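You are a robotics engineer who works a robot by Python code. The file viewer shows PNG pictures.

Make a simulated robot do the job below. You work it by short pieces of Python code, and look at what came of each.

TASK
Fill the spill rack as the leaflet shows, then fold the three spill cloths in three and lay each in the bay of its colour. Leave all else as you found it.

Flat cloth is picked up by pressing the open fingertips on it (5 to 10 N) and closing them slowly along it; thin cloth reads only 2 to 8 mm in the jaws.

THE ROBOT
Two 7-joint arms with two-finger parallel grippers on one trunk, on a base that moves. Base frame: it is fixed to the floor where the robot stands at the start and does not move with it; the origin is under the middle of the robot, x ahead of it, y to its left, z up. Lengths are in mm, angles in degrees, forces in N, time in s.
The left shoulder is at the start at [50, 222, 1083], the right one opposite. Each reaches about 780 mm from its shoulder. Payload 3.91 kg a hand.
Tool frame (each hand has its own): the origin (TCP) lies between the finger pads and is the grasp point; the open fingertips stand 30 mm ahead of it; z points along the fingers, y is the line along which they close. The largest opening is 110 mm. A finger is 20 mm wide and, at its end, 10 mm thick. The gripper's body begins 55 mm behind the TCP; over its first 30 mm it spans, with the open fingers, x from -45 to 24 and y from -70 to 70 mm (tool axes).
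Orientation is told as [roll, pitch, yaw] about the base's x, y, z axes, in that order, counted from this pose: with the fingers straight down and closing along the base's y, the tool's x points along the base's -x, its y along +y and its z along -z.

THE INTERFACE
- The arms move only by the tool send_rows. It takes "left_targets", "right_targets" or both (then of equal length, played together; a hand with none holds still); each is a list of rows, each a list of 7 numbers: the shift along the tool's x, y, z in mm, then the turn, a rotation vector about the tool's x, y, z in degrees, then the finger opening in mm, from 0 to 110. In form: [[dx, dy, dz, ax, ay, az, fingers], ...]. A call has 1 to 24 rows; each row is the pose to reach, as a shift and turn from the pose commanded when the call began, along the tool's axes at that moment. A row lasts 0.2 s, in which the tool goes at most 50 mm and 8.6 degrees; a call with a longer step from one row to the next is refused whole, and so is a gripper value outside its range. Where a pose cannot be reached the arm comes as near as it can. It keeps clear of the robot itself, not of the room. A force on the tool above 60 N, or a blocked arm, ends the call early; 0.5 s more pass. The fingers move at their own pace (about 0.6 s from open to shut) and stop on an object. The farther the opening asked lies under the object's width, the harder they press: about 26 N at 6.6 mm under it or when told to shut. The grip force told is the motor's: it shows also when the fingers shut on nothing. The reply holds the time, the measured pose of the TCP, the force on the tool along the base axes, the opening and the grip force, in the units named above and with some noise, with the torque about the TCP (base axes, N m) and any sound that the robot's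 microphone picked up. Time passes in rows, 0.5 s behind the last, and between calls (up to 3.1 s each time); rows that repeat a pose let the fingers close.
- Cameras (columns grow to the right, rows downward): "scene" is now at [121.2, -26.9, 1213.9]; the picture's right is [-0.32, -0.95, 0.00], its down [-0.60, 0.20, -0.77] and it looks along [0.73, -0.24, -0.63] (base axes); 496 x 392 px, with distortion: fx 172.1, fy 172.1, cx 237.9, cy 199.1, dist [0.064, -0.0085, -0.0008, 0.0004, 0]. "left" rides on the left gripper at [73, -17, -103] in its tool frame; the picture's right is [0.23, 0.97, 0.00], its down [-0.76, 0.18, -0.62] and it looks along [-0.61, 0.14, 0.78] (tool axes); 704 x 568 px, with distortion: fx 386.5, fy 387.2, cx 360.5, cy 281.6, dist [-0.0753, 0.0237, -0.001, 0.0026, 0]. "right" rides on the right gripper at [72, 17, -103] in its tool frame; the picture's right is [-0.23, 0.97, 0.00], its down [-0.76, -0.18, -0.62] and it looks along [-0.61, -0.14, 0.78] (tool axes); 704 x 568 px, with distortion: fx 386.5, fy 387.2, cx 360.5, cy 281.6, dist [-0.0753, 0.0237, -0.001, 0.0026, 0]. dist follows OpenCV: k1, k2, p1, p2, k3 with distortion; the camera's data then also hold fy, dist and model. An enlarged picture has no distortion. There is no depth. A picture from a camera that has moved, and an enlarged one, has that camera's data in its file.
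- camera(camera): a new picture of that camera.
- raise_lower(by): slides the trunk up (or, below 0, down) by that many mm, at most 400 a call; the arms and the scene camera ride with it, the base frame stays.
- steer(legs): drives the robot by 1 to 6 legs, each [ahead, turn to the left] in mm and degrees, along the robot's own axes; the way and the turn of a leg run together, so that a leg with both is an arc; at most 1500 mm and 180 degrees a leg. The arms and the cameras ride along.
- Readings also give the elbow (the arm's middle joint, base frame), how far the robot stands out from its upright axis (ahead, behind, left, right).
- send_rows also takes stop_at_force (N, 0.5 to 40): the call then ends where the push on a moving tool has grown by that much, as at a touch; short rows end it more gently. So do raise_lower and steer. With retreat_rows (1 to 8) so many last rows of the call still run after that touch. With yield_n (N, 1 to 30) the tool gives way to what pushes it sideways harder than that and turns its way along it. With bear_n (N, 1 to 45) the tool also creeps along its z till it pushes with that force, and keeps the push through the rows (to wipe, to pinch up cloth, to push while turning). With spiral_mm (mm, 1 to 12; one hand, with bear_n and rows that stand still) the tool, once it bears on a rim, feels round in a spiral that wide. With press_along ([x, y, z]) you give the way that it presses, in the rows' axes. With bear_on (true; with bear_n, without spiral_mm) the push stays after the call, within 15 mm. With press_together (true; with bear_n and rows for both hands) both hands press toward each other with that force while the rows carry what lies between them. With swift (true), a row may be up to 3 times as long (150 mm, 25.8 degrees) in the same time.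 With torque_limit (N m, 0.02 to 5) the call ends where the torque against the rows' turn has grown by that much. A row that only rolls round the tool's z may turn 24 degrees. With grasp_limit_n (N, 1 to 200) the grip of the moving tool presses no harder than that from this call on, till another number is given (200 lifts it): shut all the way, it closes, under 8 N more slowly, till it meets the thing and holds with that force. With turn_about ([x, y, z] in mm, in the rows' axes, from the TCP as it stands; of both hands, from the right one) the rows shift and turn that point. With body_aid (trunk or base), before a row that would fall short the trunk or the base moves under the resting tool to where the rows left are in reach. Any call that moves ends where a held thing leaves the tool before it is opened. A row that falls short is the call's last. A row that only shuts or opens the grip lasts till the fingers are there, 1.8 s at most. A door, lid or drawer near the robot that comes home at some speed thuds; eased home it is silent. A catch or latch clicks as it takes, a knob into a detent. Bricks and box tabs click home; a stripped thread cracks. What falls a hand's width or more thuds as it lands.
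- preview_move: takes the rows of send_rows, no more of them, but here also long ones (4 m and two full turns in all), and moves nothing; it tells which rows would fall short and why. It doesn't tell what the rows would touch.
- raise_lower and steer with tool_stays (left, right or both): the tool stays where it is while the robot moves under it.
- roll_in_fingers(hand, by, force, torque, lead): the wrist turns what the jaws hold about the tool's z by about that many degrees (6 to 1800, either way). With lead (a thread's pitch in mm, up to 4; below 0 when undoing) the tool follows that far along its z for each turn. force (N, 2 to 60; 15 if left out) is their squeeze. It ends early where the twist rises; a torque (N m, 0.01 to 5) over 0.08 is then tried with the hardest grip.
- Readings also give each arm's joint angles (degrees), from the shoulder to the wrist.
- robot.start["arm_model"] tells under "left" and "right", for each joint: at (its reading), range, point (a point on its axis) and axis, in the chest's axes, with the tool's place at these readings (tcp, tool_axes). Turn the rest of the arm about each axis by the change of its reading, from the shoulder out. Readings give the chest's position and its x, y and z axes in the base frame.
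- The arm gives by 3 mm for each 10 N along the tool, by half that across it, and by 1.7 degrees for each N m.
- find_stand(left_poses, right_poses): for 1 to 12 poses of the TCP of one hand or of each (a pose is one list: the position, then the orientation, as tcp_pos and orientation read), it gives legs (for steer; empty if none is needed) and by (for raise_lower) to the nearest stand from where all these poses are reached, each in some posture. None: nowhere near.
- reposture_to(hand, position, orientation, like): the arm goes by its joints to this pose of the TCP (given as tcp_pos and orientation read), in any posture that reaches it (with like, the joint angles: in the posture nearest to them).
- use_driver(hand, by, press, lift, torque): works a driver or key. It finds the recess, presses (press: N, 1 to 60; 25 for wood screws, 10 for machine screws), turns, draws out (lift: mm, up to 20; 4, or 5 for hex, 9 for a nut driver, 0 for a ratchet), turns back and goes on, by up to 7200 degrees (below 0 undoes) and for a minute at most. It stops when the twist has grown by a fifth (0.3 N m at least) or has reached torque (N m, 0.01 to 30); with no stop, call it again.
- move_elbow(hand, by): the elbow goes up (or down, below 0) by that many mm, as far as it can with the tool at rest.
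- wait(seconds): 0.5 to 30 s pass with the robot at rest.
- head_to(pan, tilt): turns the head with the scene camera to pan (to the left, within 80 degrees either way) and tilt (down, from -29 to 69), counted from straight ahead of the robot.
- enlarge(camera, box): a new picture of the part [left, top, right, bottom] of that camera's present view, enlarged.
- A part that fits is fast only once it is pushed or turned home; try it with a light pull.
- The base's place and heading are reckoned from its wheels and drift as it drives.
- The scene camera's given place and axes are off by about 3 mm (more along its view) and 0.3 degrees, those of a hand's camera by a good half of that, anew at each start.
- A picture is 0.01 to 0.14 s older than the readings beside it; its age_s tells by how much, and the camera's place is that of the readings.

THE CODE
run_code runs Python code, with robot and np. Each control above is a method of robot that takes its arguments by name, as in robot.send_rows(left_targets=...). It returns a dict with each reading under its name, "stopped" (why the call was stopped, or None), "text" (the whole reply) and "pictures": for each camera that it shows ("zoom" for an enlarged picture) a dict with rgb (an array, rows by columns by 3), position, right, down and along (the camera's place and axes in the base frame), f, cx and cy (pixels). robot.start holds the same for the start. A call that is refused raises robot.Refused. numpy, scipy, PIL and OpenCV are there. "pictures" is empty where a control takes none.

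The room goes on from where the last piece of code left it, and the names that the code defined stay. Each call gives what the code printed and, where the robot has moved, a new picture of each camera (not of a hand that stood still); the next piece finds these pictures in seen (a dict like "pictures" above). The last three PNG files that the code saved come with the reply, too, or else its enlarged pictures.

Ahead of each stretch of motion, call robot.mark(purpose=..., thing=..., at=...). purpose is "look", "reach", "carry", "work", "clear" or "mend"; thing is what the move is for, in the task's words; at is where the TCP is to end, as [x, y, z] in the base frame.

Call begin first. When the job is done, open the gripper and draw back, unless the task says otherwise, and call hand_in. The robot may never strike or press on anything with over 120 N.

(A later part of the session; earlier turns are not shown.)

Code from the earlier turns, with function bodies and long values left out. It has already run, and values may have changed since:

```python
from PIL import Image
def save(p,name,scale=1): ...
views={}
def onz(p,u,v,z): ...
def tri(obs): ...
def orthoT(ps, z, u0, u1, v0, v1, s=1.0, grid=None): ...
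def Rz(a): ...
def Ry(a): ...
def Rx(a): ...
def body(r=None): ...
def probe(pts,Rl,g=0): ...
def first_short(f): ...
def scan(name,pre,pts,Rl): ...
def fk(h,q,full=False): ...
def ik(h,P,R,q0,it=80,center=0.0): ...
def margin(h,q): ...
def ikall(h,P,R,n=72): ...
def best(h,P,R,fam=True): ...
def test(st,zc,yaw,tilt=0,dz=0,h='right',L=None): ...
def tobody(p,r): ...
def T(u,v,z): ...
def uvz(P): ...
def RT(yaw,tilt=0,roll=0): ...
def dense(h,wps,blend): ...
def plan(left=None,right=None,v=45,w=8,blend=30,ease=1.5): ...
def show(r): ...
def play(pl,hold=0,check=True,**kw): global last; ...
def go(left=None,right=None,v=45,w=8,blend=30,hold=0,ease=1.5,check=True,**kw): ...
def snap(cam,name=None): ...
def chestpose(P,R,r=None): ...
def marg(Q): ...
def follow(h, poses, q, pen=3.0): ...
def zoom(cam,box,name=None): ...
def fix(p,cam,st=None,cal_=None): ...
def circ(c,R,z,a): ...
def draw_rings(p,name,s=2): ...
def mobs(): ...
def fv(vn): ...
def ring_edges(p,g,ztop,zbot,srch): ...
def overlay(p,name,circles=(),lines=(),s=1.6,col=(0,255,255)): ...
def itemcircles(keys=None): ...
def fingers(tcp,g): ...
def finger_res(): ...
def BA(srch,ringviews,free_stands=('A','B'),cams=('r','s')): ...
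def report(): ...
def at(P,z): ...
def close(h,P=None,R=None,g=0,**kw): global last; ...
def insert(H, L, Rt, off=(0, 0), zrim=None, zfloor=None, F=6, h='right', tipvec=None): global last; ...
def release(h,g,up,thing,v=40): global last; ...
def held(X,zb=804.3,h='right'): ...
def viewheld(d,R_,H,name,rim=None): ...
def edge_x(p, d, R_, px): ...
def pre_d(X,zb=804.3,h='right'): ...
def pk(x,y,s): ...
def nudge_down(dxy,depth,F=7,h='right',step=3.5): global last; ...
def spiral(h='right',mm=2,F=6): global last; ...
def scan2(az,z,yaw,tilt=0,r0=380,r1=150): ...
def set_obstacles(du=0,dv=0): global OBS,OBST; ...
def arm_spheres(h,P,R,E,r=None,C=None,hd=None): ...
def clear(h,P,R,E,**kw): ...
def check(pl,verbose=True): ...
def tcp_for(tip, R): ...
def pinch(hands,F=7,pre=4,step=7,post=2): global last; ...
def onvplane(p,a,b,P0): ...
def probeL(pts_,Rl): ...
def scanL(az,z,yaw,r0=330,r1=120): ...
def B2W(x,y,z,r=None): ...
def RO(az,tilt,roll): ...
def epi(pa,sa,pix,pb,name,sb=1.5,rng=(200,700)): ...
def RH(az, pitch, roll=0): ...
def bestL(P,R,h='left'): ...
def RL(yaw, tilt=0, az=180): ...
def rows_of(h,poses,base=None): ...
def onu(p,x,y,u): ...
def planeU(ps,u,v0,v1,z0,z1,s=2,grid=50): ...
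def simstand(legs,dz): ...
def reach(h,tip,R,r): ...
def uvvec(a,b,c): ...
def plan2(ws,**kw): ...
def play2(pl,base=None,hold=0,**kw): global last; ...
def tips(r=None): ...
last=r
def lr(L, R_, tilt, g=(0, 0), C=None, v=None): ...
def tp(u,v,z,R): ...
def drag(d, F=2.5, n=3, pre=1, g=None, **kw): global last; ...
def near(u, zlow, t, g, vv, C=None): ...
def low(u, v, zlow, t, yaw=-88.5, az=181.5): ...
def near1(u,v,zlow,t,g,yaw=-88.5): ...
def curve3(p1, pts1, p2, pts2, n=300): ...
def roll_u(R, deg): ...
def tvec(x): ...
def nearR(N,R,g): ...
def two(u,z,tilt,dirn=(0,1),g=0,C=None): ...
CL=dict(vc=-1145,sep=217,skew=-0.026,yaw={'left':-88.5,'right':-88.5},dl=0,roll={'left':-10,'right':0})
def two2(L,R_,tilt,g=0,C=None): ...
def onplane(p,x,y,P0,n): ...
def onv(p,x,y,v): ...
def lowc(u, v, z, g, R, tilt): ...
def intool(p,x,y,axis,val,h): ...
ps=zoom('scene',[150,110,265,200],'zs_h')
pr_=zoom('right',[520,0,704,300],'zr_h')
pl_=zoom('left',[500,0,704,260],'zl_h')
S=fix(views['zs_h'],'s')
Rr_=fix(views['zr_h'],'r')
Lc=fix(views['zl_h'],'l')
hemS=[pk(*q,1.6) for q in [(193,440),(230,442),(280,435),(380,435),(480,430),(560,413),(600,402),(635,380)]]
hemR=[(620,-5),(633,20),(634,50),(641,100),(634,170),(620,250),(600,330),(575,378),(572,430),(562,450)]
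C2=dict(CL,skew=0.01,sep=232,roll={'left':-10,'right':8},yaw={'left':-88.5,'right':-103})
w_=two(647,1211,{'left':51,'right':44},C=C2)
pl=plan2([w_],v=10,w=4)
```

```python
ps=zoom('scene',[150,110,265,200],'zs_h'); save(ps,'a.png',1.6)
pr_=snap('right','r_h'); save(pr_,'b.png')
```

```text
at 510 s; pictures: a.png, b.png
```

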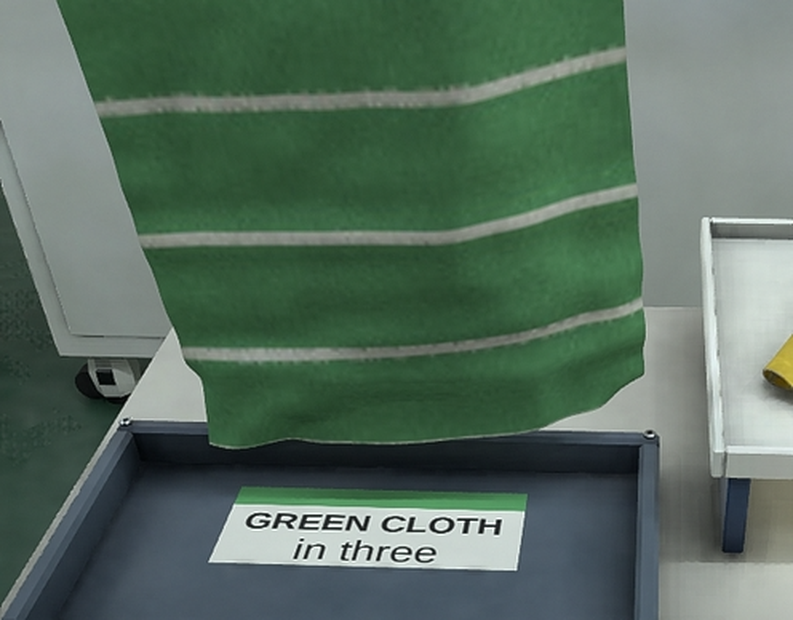

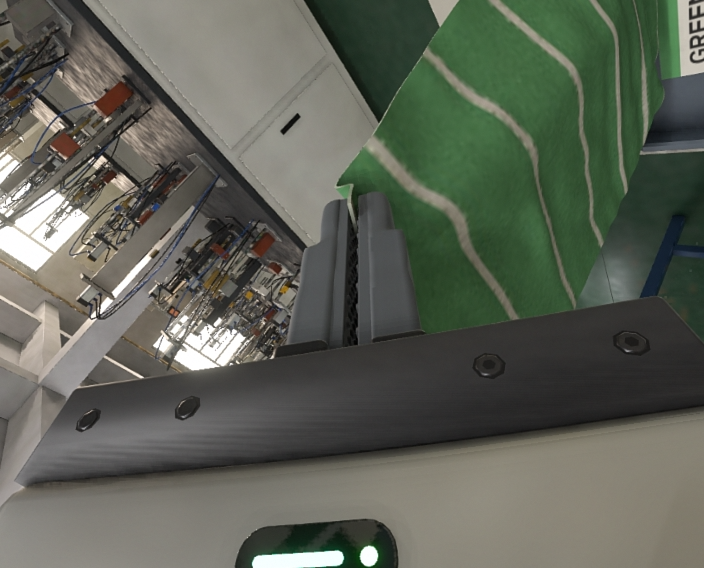

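```python
C2=dict(CL,skew=0.0,sep=233,roll={'left':-10,'right':-13},yaw={'left':-88.5,'right':-88.5})
w_=two(647,1210,{'left':51,'right':51},C=C2)
print([reach(h,w_[h][0]+30*w_[h][1][:,2],w_[h][1],last)[:2] for h in w_])
pl=plan2([w_],v=10,w=5); print(check(pl))
r=play2(pl); print(tips(),last['right_joint angles'])
ps=zoom('scene',[150,110,265,200],'zs_h'); save(ps,'a.png',1.6)
```

```text
[(568, 29), (564, 21)]
left rows 8 clear (263, 'bays', 'upper') row 1 margin 26 end q [116.0, 16.0, -92.0, 37.0, -81.0, 61.0, -73.0] elbow [ 1080.7 -1318.1  1230.4]
right rows 8 clear (295, 'bays', 'upper') row 6 margin 19 end q [108.0, -4.0, -64.0, 40.0, -145.0, 93.0, 126.0] elbow [ 968.7 -860.6 1204.2]
{'left': 263, 'right': 295}
t511.7 | L [670.4, -1268.9, 1228.4] ori [-51.2, 11.6, -89.3] F [0.2, -0.6, -0.5] g 2.0/26N | R [671.2, -1035.0, 1228.8] ori [-50.7, 14.1, -89.1] F [-0.2, -0.6, -0.2] g 1.9/26N  ["left joints allow a turn about the tool's z of: [100.0, -250.0]", "right joints allow a turn about the tool's z of: [50.0, -300.0]", 'stops so far: 1']
{'left': [646.9, -1265.4, 1210.0], 'right': [648.0, -1030.7, 1210.4]} [109.4, -3.6, -67.0, 39.5, -141.0, 92.0, 126.7]
at 512 s; pictures: scene, right, a.png
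```

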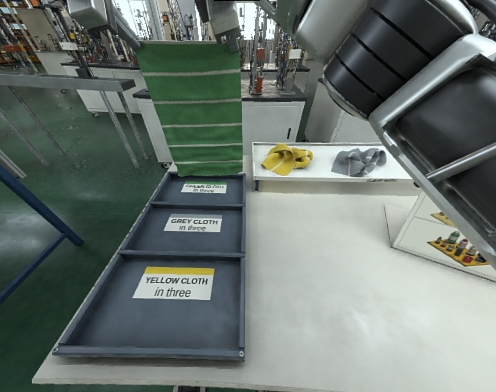

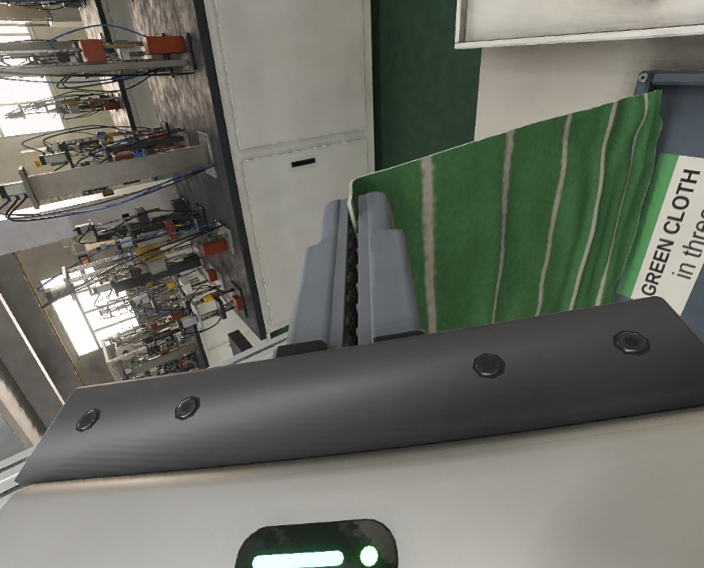

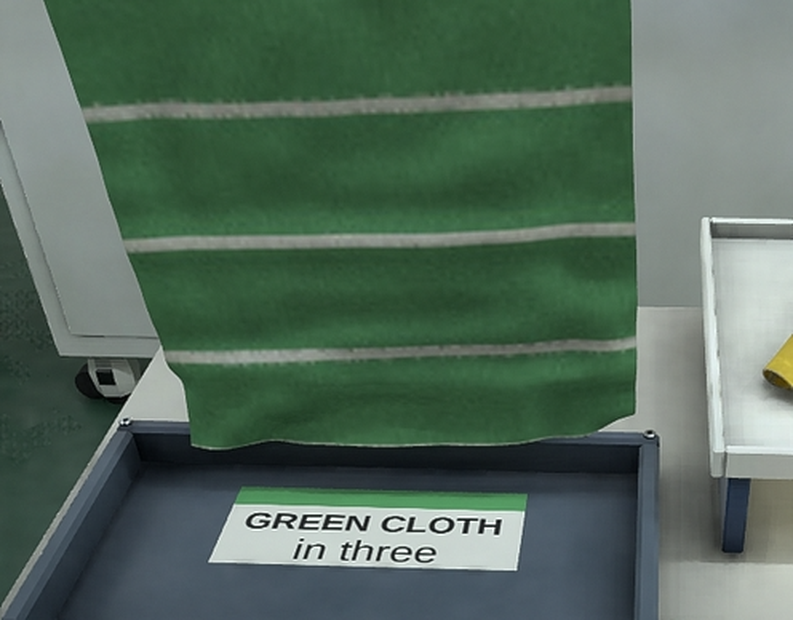

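```python
ps=zoom('scene',[150,110,265,200],'zs_h'); save(ps,'a.png',1.6)
pr_=zoom('right',[540,70,704,310],'zr_h'); save(pr_,'b.png')
```

```text
at 512 s; pictures: a.png, b.png
```

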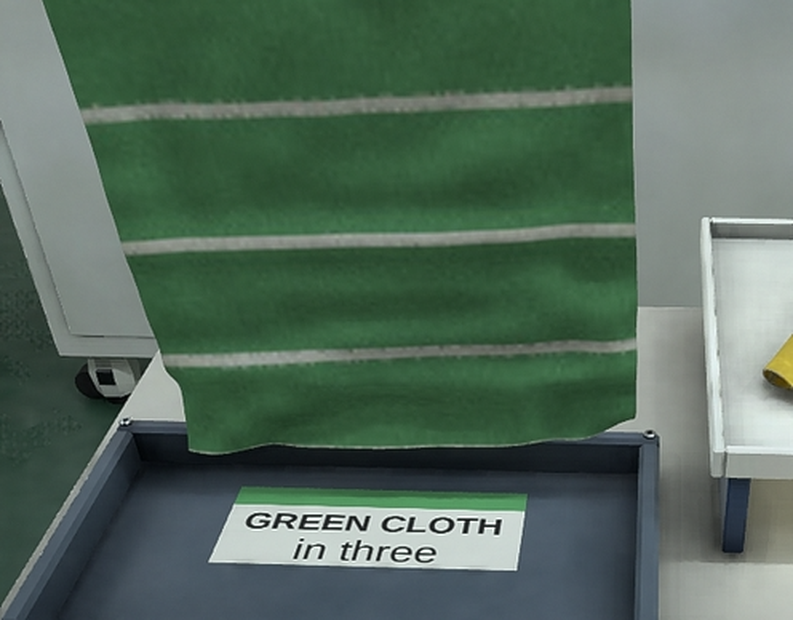

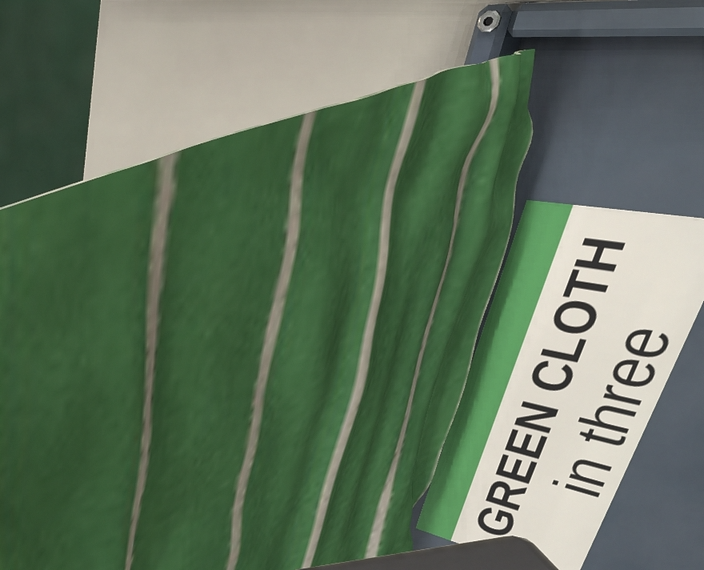

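```python
S=fix(views['zs_h'],'s'); Rr_=fix(views['zr_h'],'r')
hemS=[pk(*q,1.6) for q in [(190,451),(225,454),(280,445),(380,447),(480,445),(540,440),(585,437),(610,426),(636,417)]]
hemR=[(535,50),(529,100),(532,135),(517,180),(512,230),(490,300),(465,380),(445,450),(428,495),(413,515),(412,550)]
for x in curve3(S,hemS,Rr_,hemR): print(x)
X,e=tri([(S,*pk(636,417,1.6)),(Rr_,519,52)]); print(uvz(X),e)
X,e=tri([(S,*pk(636,346,1.6)),(Rr_,494,60)]); print('stripe1',uvz(X),e)
X,e=tri([(S,*pk(636,230,1.6)),(Rr_,421,80)]); print('stripe2',uvz(X),e)
X,e=tri([(S,*pk(633,94,1.6)),(Rr_,310,112)]); print('stripe3',uvz(X),e)
```

```text
([646.5, -1247.0, 828.0], 11.1, 299)
([647.2, -1235.0, 830.9], 2.0, 299)
([645.7, -1204.0, 838.4], 0.1, 272)
([646.1, -1146.4, 840.1], 0.1, 207)
([644.0, -1089.4, 842.7], 0.2, 133)
([640.8, -1055.9, 845.6], 0.0, 85)
([638.5, -1030.6, 847.2], 0.1, 45)
([635.6, -1016.9, 853.3], 0.1, 24)
([634.2, -1002.5, 858.9], 0.0, 0)
[  628.1 -1003.1   855. ] [0.5, 0.5]
stripe1 [  636.3 -1003.2   904.5] [0.2, 0.2]
stripe2 [  639.4 -1004.5   970.3] [0.1, 0.1]
stripe3 [  638.2 -1007.5  1034.7] [0.0, 0.0]
at 512 s; pictures: none, as the robot has not moved
```

```python
CL.update(vc=-1148,sep=233,skew=-0.005,dl=9,roll={'left':-10,'right':-12},yaw={'left':-88.5,'right':-88.5})
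dz=-4.5
ws=[two(644,1192+dz,50),two(646,1179+dz,48),two(670,1160+dz,41),two(708,1122+dz,31),two(786,1043+dz,14)]
pl=plan2(ws,v=18,w=5,blend=12); print(check(pl))
robot.mark(purpose='work',thing='green cloth',at=ws[-1]['right'][0].tolist())
r=play2(pl); print(tips(),last['right_joint angles'])
ps=zoom('scene',[140,140,265,225],'zs_h'); save(ps,'a.png',1.6)
```

```text
left rows 14 clear (260, 'bays', 'upper') row 12 margin 29 end q [111.0, 31.0, -97.0, 64.0, -72.0, 85.0, -66.0] elbow [ 1108.9 -1385.8  1196. ]
right rows 14 clear (267, 'bays', 'body') row 14 margin 2 end q [102.0, 5.0, -79.0, 62.0, -104.0, 112.0, 152.0] elbow [ 946.7 -820.3 1166.9]
{'left': 260, 'right': 267}
t515.6 | L [795.4, -1271.1, 1075.8] ori [-13.7, 9.9, -88.5] F [1.2, 0.1, 0.1] g 2.0/26N | R [790.8, -1037.2, 1066.4] ori [-13.8, 12.4, -88.6] F [0.4, 0.6, 1.3] g 1.9/26N  ["left joints allow a turn about the tool's z of: [100.0, -250.0]", "right joints allow a turn about the tool's z of: [20.0, -320.0]", 'stops so far: 1']
{'left': [788.1, -1266.3, 1047.1], 'right': [783.5, -1031.1, 1037.9]} [103.4, 4.6, -81.9, 61.6, -100.8, 109.9, 152.3]
at 516 s; pictures: scene, right, left, a.png
```

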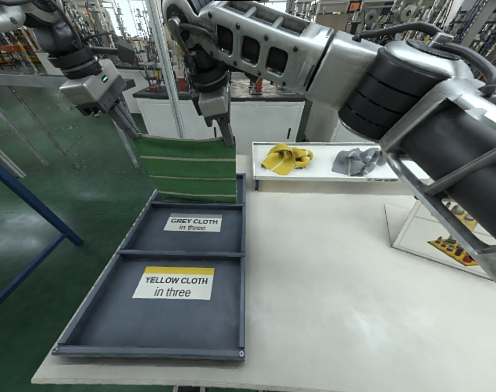

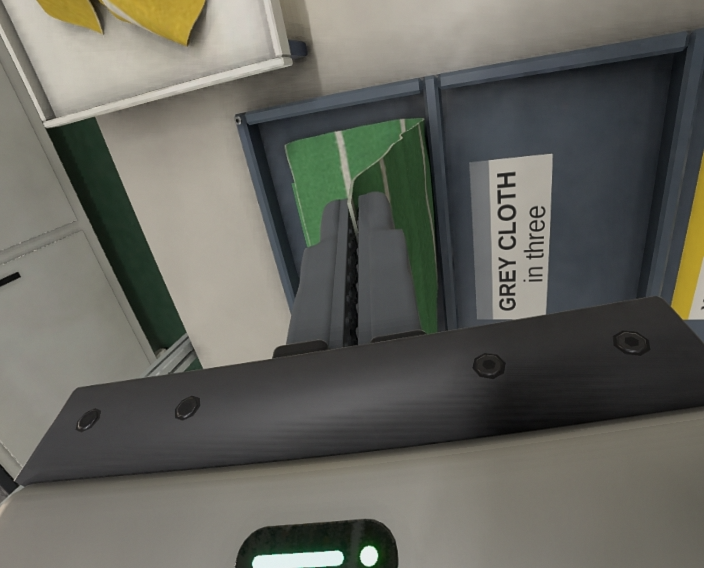

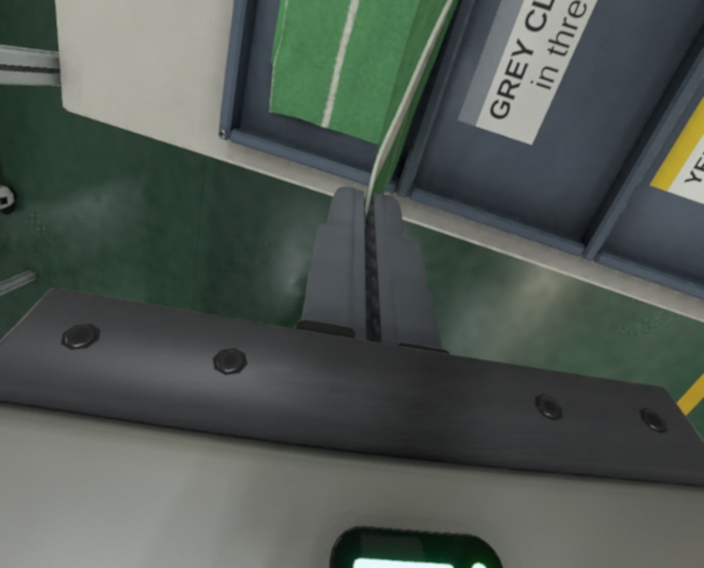

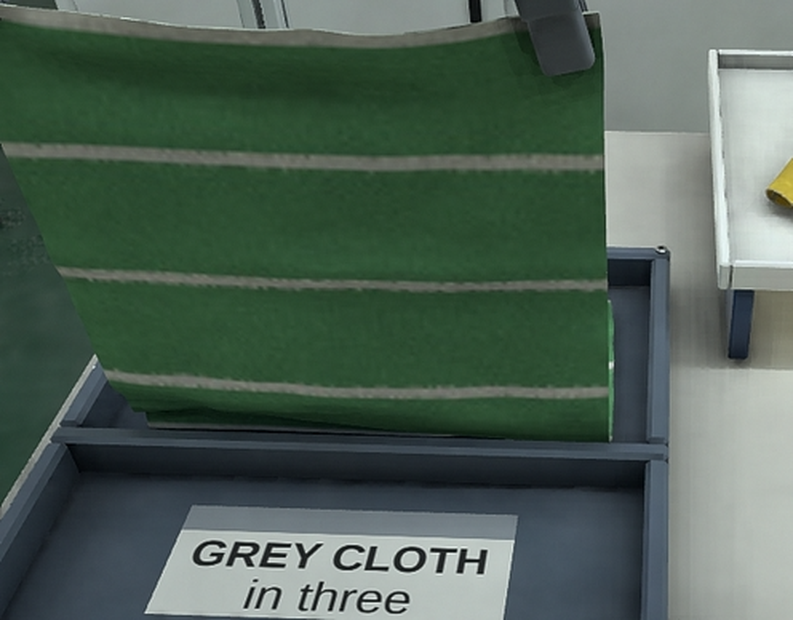

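```python
pr_=zoom('right',[230,80,470,260],'zr_h'); pl_=zoom('left',[210,0,470,210],'zl_h'); save(pr_,'c.png')
for n,(k,c) in enumerate((('zr_h','r'),('zl_h','l'))):
    im=orthoT([fix(views[k],c)],806,600,830,-1310,-970,2.6,20); Image.fromarray(im).save('ab'[n]+'.png')
```

```text
at 517 s; pictures: c.png, a.png, b.png
```

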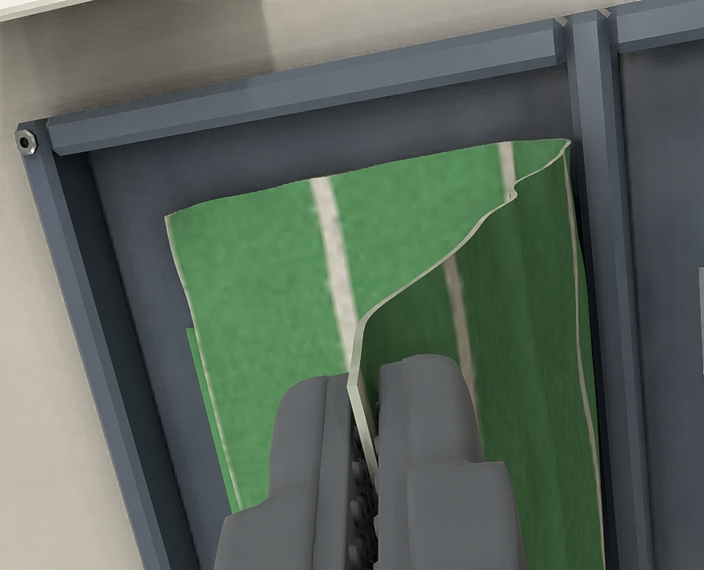

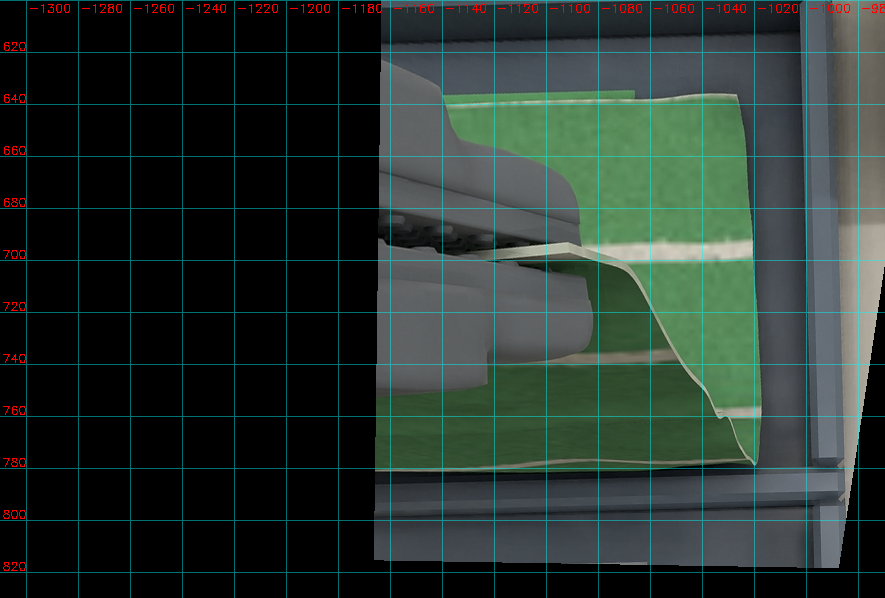

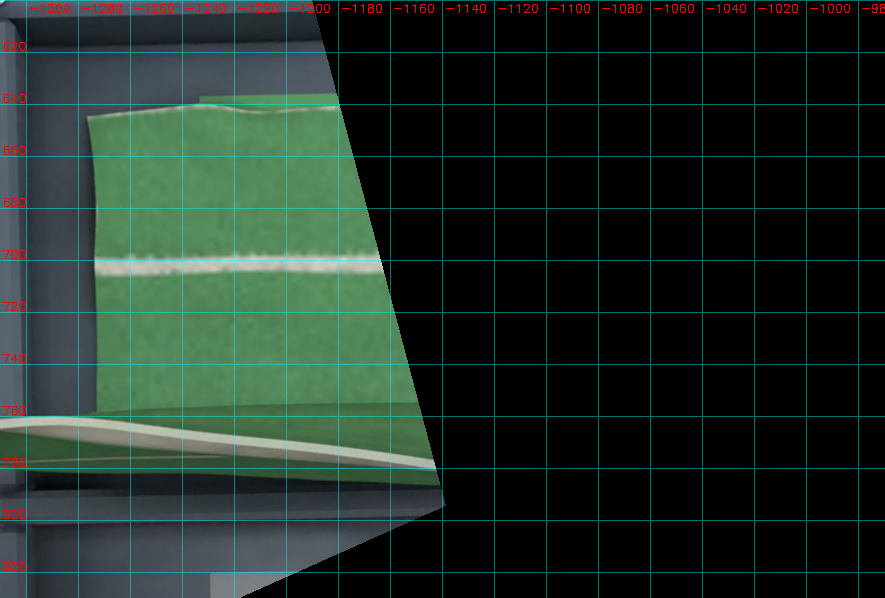

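```python
ps=zoom('scene',[145,185,185,215],'zs_k'); save(ps,'a.png',1.6)
ps=zoom('scene',[210,185,250,215],'zs_k2'); save(ps,'b.png',1.6)
S=fix(views['zs_h'],'s')
for q in ((147,426),(300,431),(133,410),(147,413),(105,375),(610,393)):
    x,y=pk(*q,1.6); print(q,[uvz(onplane(S,x,y,T(u,0,0),uvvec(1,0,0)))[1:].round().tolist() for u in (760,770,780,790)])
```

```text
(147, 426) [[-1279.0, 800.0], [-1273.0, 809.0], [-1266.0, 819.0], [-1259.0, 829.0]]
(300, 431) [[-1191.0, 801.0], [-1187.0, 811.0], [-1182.0, 821.0], [-1177.0, 830.0]]
(133, 410) [[-1284.0, 812.0], [-1277.0, 821.0], [-1270.0, 830.0], [-1264.0, 840.0]]
(147, 413) [[-1276.0, 810.0], [-1270.0, 819.0], [-1263.0, 829.0], [-1257.0, 838.0]]
(105, 375) [[-1292.0, 837.0], [-1285.0, 845.0], [-1278.0, 854.0], [-1271.0, 863.0]]
(610, 393) [[-1017.0, 840.0], [-1016.0, 849.0], [-1016.0, 858.0], [-1015.0, 866.0]]
at 517 s; pictures: a.png, b.png
```

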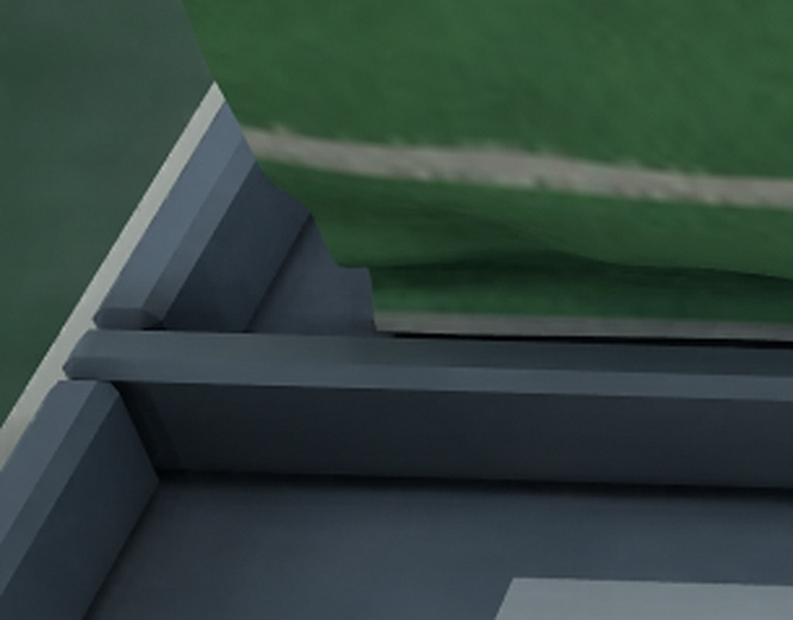

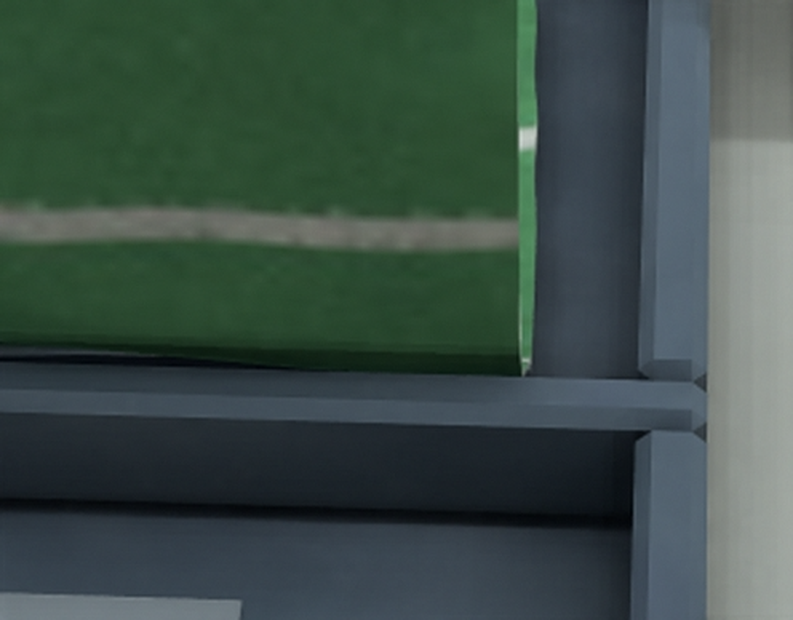

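```python
ws=[two(722,1120+dz,29),two(680,1166+dz,40),two(658,1196+dz,46)]
pl=plan2(ws,v=22,w=5,blend=12); print(check(pl))
robot.mark(purpose='mend',thing='green cloth',at=ws[-1]['right'][0].tolist())
r=play2(pl); print(tips())
ws=[two(659,1179+dz,45),two(683,1160+dz,39),two(721,1122+dz,29),two(788,1053+dz,16)]
pl=plan2(ws,v=18,w=5,blend=12); print(check(pl))
robot.mark(purpose='work',thing='green cloth',at=ws[-1]['right'][0].tolist())
r=play2(pl); print(tips(),last['right_joint angles'])
ps=zoom('scene',[140,140,265,225],'zs_h'); save(ps,'c.png',1.6)
pr_=zoom('right',[230,80,470,260],'zr_h'); pl_=zoom('left',[210,0,470,210],'zl_h')
for n,(k,c) in enumerate((('zr_h','r'),('zl_h','l'))):
    im=orthoT([fix(views[k],c)],806,600,830,-1310,-970,2.6,20); Image.fromarray(im).save('ab'[n]+'.png')
```

```text
left rows 10 clear (260, 'bays', 'upper') row 1 margin 26 end q [118.0, 15.0, -96.0, 34.0, -75.0, 66.0, -76.0] elbow [ 1080.8 -1309.1  1235.8]
right rows 10 clear (271, 'bays', 'body') row 1 margin 6 end q [117.0, -2.0, -90.0, 39.0, -114.0, 88.0, 132.0] elbow [ 980.7 -850.2 1236. ]
{'left': 260, 'right': 271}
t519.0 | L [679.0, -1267.2, 1222.9] ori [-45.6, 10.9, -88.7] F [0.0, 0.2, 0.0] g 2.0/26N | R [679.4, -1035.8, 1212.9] ori [-46.0, 12.5, -88.8] F [0.0, 1.1, 0.5] g 1.9/26N  ["left joints allow a turn about the tool's z of: [90.0, -250.0]", "right joints allow a turn about the tool's z of: [40.0, -300.0]", 'stops so far: 1']
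{'left': [657.5, -1263.7, 1202.3], 'right': [657.8, -1031.7, 1192.6]}
left rows 12 clear (261, 'bays', 'upper') row 12 margin 27 end q [112.0, 33.0, -97.0, 67.0, -72.0, 83.0, -64.0] elbow [ 1115.8 -1390.8  1201.2]
right rows 12 clear (276, 'bays', 'body') row 12 margin 12 end q [111.0, 6.0, -93.0, 64.0, -90.0, 103.0, 154.0] elbow [ 957.7 -812.2 1208.5]
{'left': 261, 'right': 276}
t522.4 | L [798.0, -1267.2, 1084.6] ori [-15.8, 10.4, -88.7] F [0.0, 0.4, 0.6] g 2.0/25N | R [796.4, -1036.4, 1076.7] ori [-15.4, 12.5, -88.4] F [-0.3, 0.2, -0.1] g 1.9/26N  ["left joints allow a turn about the tool's z of: [110.0, -250.0]", "right joints allow a turn about the tool's z of: [20.0, -320.0]", 'stops so far: 1']
{'left': [789.7, -1262.2, 1056.2], 'right': [788.2, -1030.3, 1048.5]} [110.5, 5.5, -92.3, 64.0, -90.8, 103.9, 154.0]
at 523 s; pictures: scene, right, left, c.png, a.png, b.png
```

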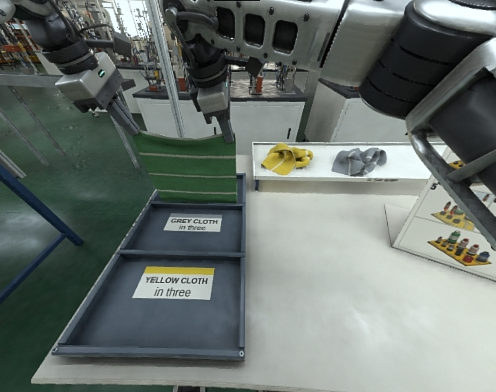

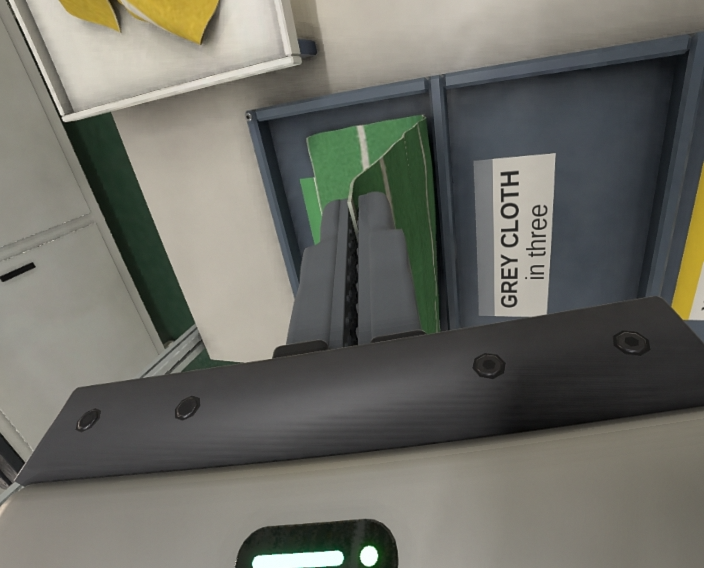

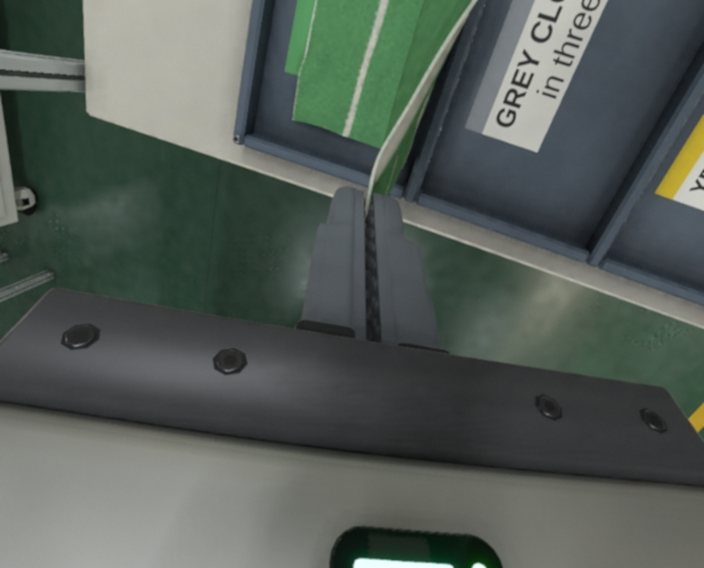

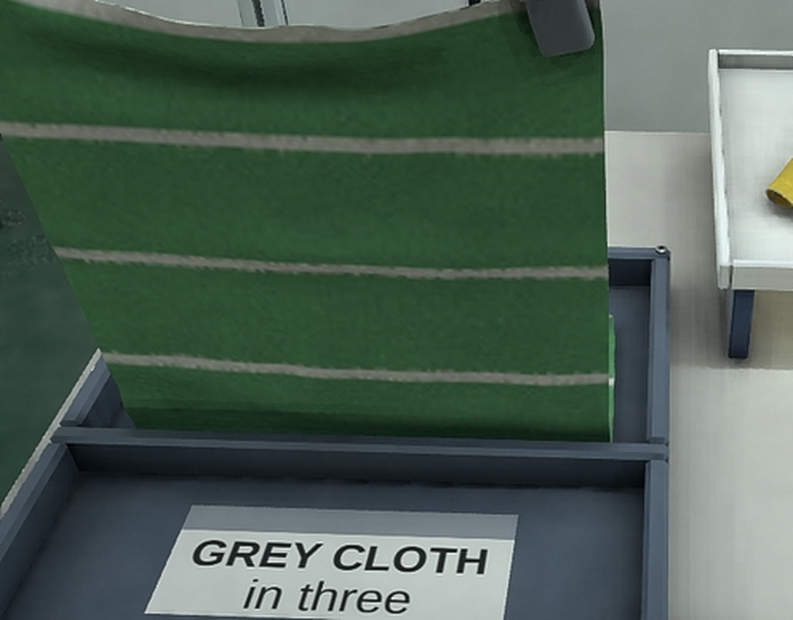

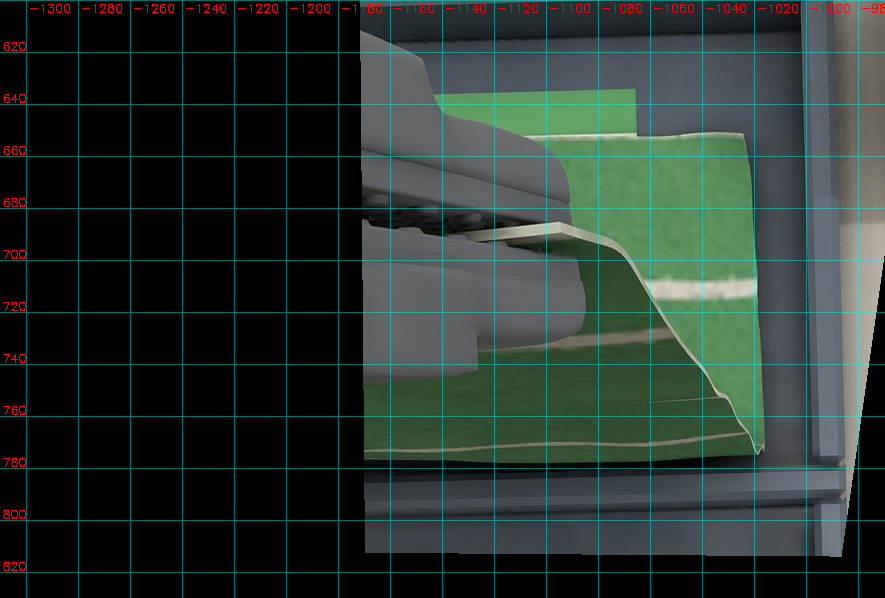

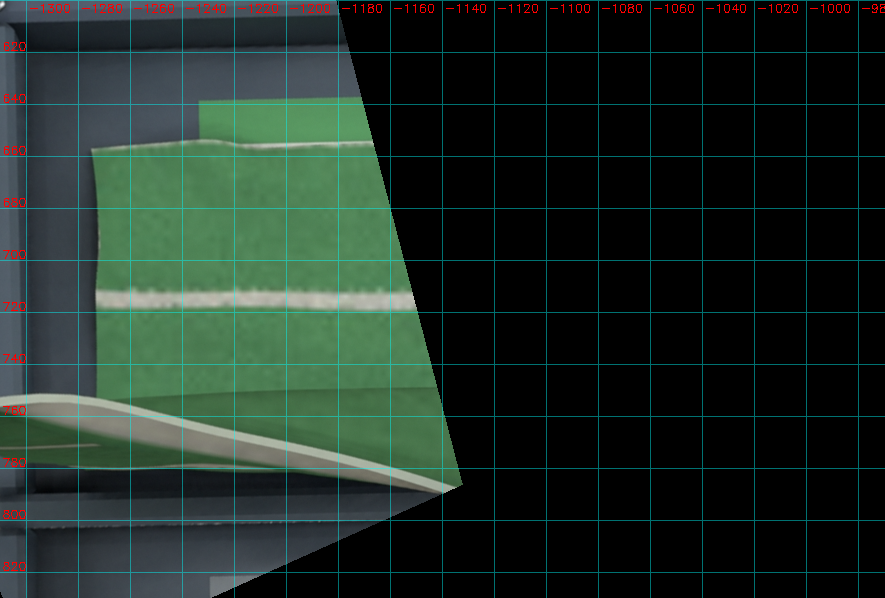

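```python
CL.update(sep=236.5,skew=-0.012)
ws=[two(763,1056+dz,20),two(726,1038+dz,26),two(688,998+dz,32),two(656,952+dz,36),two(629,908+dz,38)]
pl=plan2(ws,v=18,w=5,blend=14); print(check(pl))
robot.mark(purpose='work',thing='green cloth',at=ws[-1]['right'][0].tolist())
r=play2(pl); print(tips(),last['right_joint angles'])
ps=zoom('scene',[150,140,260,220],'zs_h'); save(ps,'c.png',1.5)
pr_=snap('right','zr_h'); pl_=snap('left','zl_h')
for n,(k,c) in enumerate((('zr_h','r'),('zl_h','l'))):
    im=orthoT([fix(views[k],c)],809,600,830,-1310,-970,2.6,20); Image.fromarray(im).save('ab'[n]+'.png')
```

```text
left rows 14 clear (98, 'bays', 'body') row 14 margin 31 end q [90.0, 17.0, -97.0, 39.0, -83.0, 47.0, -76.0] elbow [ 1052.4 -1325.   1100.6]
right rows 14 clear (96, 'shelf', 'body') row 14 margin 12 end q [91.0, 1.0, -100.0, 44.0, -121.0, 72.0, 148.0] elbow [ 944.2 -841.3 1102.3]
{'left': 98, 'right': 96}
t526.2 | L [647.4, -1271.9, 936.2] ori [-37.7, 10.5, -88.9] F [0.7, 2.0, -0.5] g 2.0/26N | R [645.6, -1034.8, 925.4] ori [-38.0, 12.7, -88.7] F [-0.7, -2.8, -0.4] g 1.9/26N  ["left joints allow a turn about the tool's z of: [90.0, -250.0]", "right joints allow a turn about the tool's z of: [20.0, -320.0]", 'stops so far: 1']
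{'left': [629.0, -1268.0, 912.9], 'right': [627.0, -1030.0, 902.3]} [92.8, -0.2, -105.5, 43.6, -115.9, 69.9, 148.6]
at 526 s; pictures: scene, right, left, c.png, a.png, b.png
```

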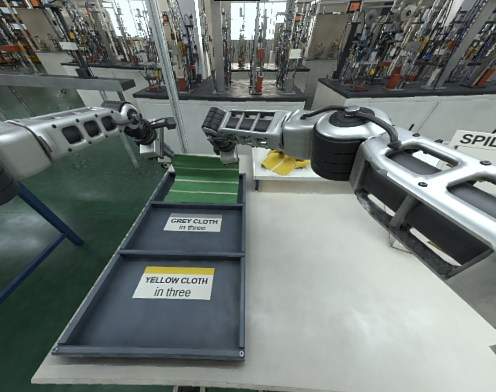

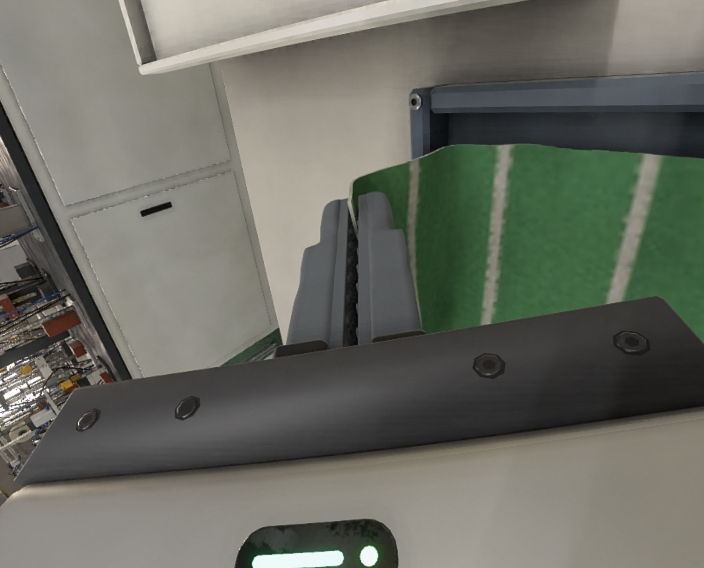

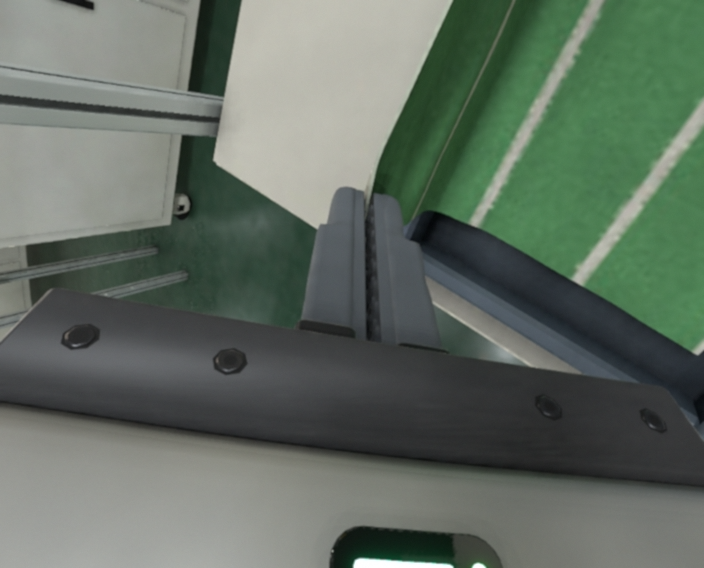

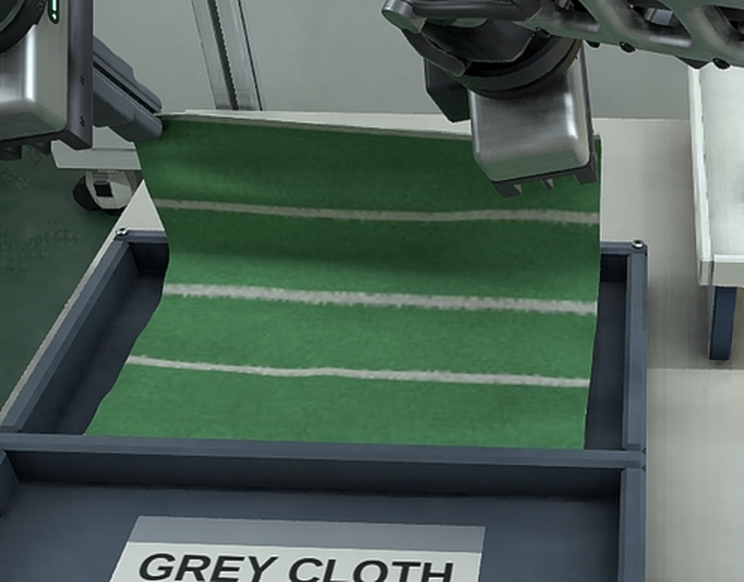

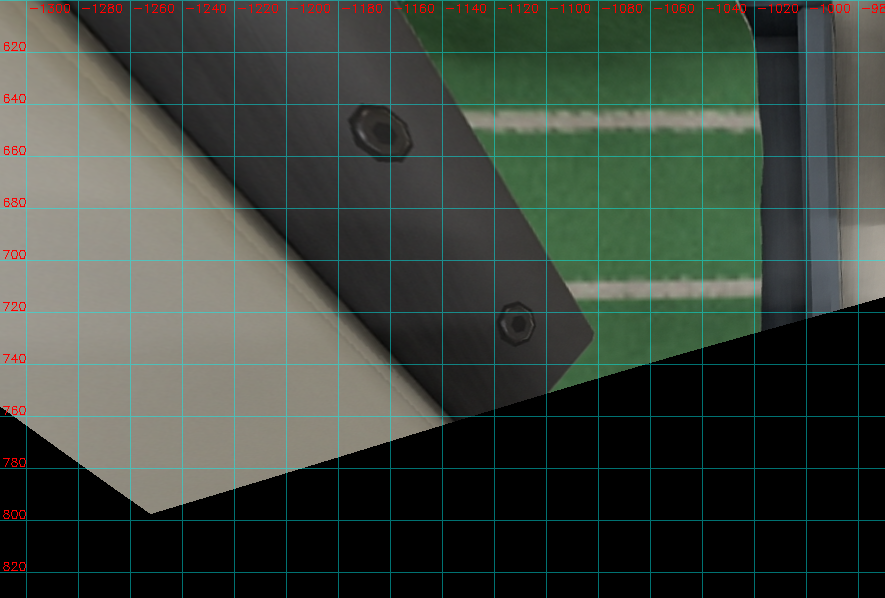

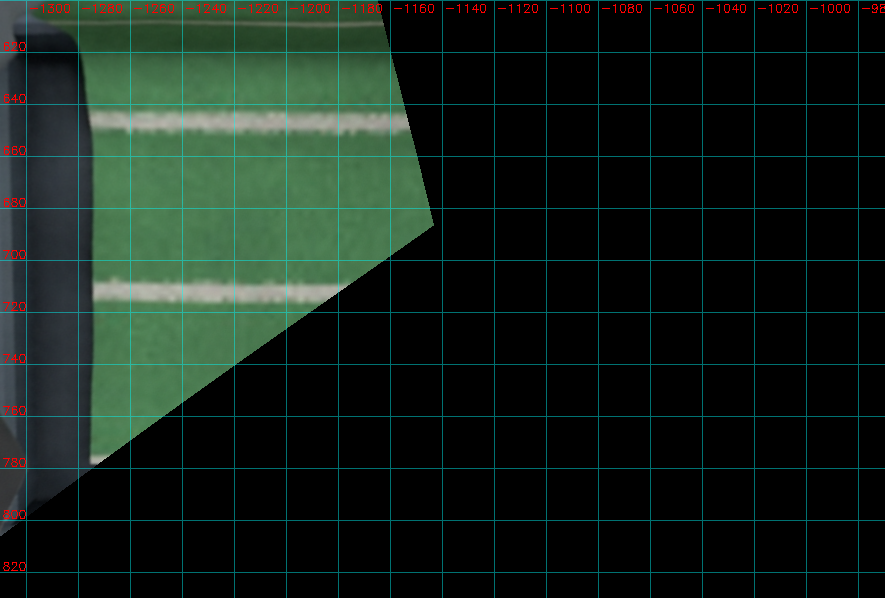

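```python
CL.update(sep=235.5,skew=-0.012,dl=0,vc=-1148.5)
ws=[two2((656,912),(656,902),37),two2((693,895),(691,888),34),two2((729,859),(726,854),30),two2((751,836),(747,833),26),two2((764,823),(758,822),24)]
pl=plan2(ws,v=16,w=5,blend=14); print(check(pl))
robot.mark(purpose='work',thing='green cloth',at=ws[-1]['right'][0].tolist())
r=play2(pl); print(tips(),last['right_joint angles'])
ps=zoom('scene',[158,165,250,212],'zs_h'); save(ps,'c.png',1.5)
pr_=snap('right','zr_h'); pl_=snap('left','zl_h')
for n,(k,c) in enumerate((('zr_h','r'),('zl_h','l'))):
    im=orthoT([fix(views[k],c)],812,600,830,-1310,-970,2.6,20); Image.fromarray(im).save('ab'[n]+'.png')
```

```text
left rows 12 clear (31, 'bays', 'body') row 12 margin 34 end q [90.0, 37.0, -105.0, 76.0, -90.0, 50.0, -57.0] elbow [ 1111.5 -1410.5  1093.9]
right rows 12 clear (48, 'bays', 'body') row 12 margin 5 end q [90.0, 7.0, -107.0, 71.0, -111.0, 80.0, 167.0] elbow [ 937.5 -809.  1096.7]
{'left': 31, 'right': 48}
t529.1 | L [777.8, -1269.6, 849.6] ori [-23.6, 10.6, -88.2] F [-0.1, 0.2, 0.6] g 2.0/26N | R [768.8, -1037.3, 849.3] ori [-23.4, 12.3, -88.5] F [-0.4, -0.3, -0.5] g 1.9/26N  ["left joints allow a turn about the tool's z of: [110.0, -230.0]", "right joints allow a turn about the tool's z of: [10.0, -340.0]", 'stops so far: 1']
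{'left': [765.7, -1265.0, 822.6], 'right': [756.7, -1031.8, 822.4]} [89.5, 6.8, -106.3, 70.4, -111.1, 80.3, 166.4]
at 529 s; pictures: scene, right, left, c.png, a.png, b.png
```

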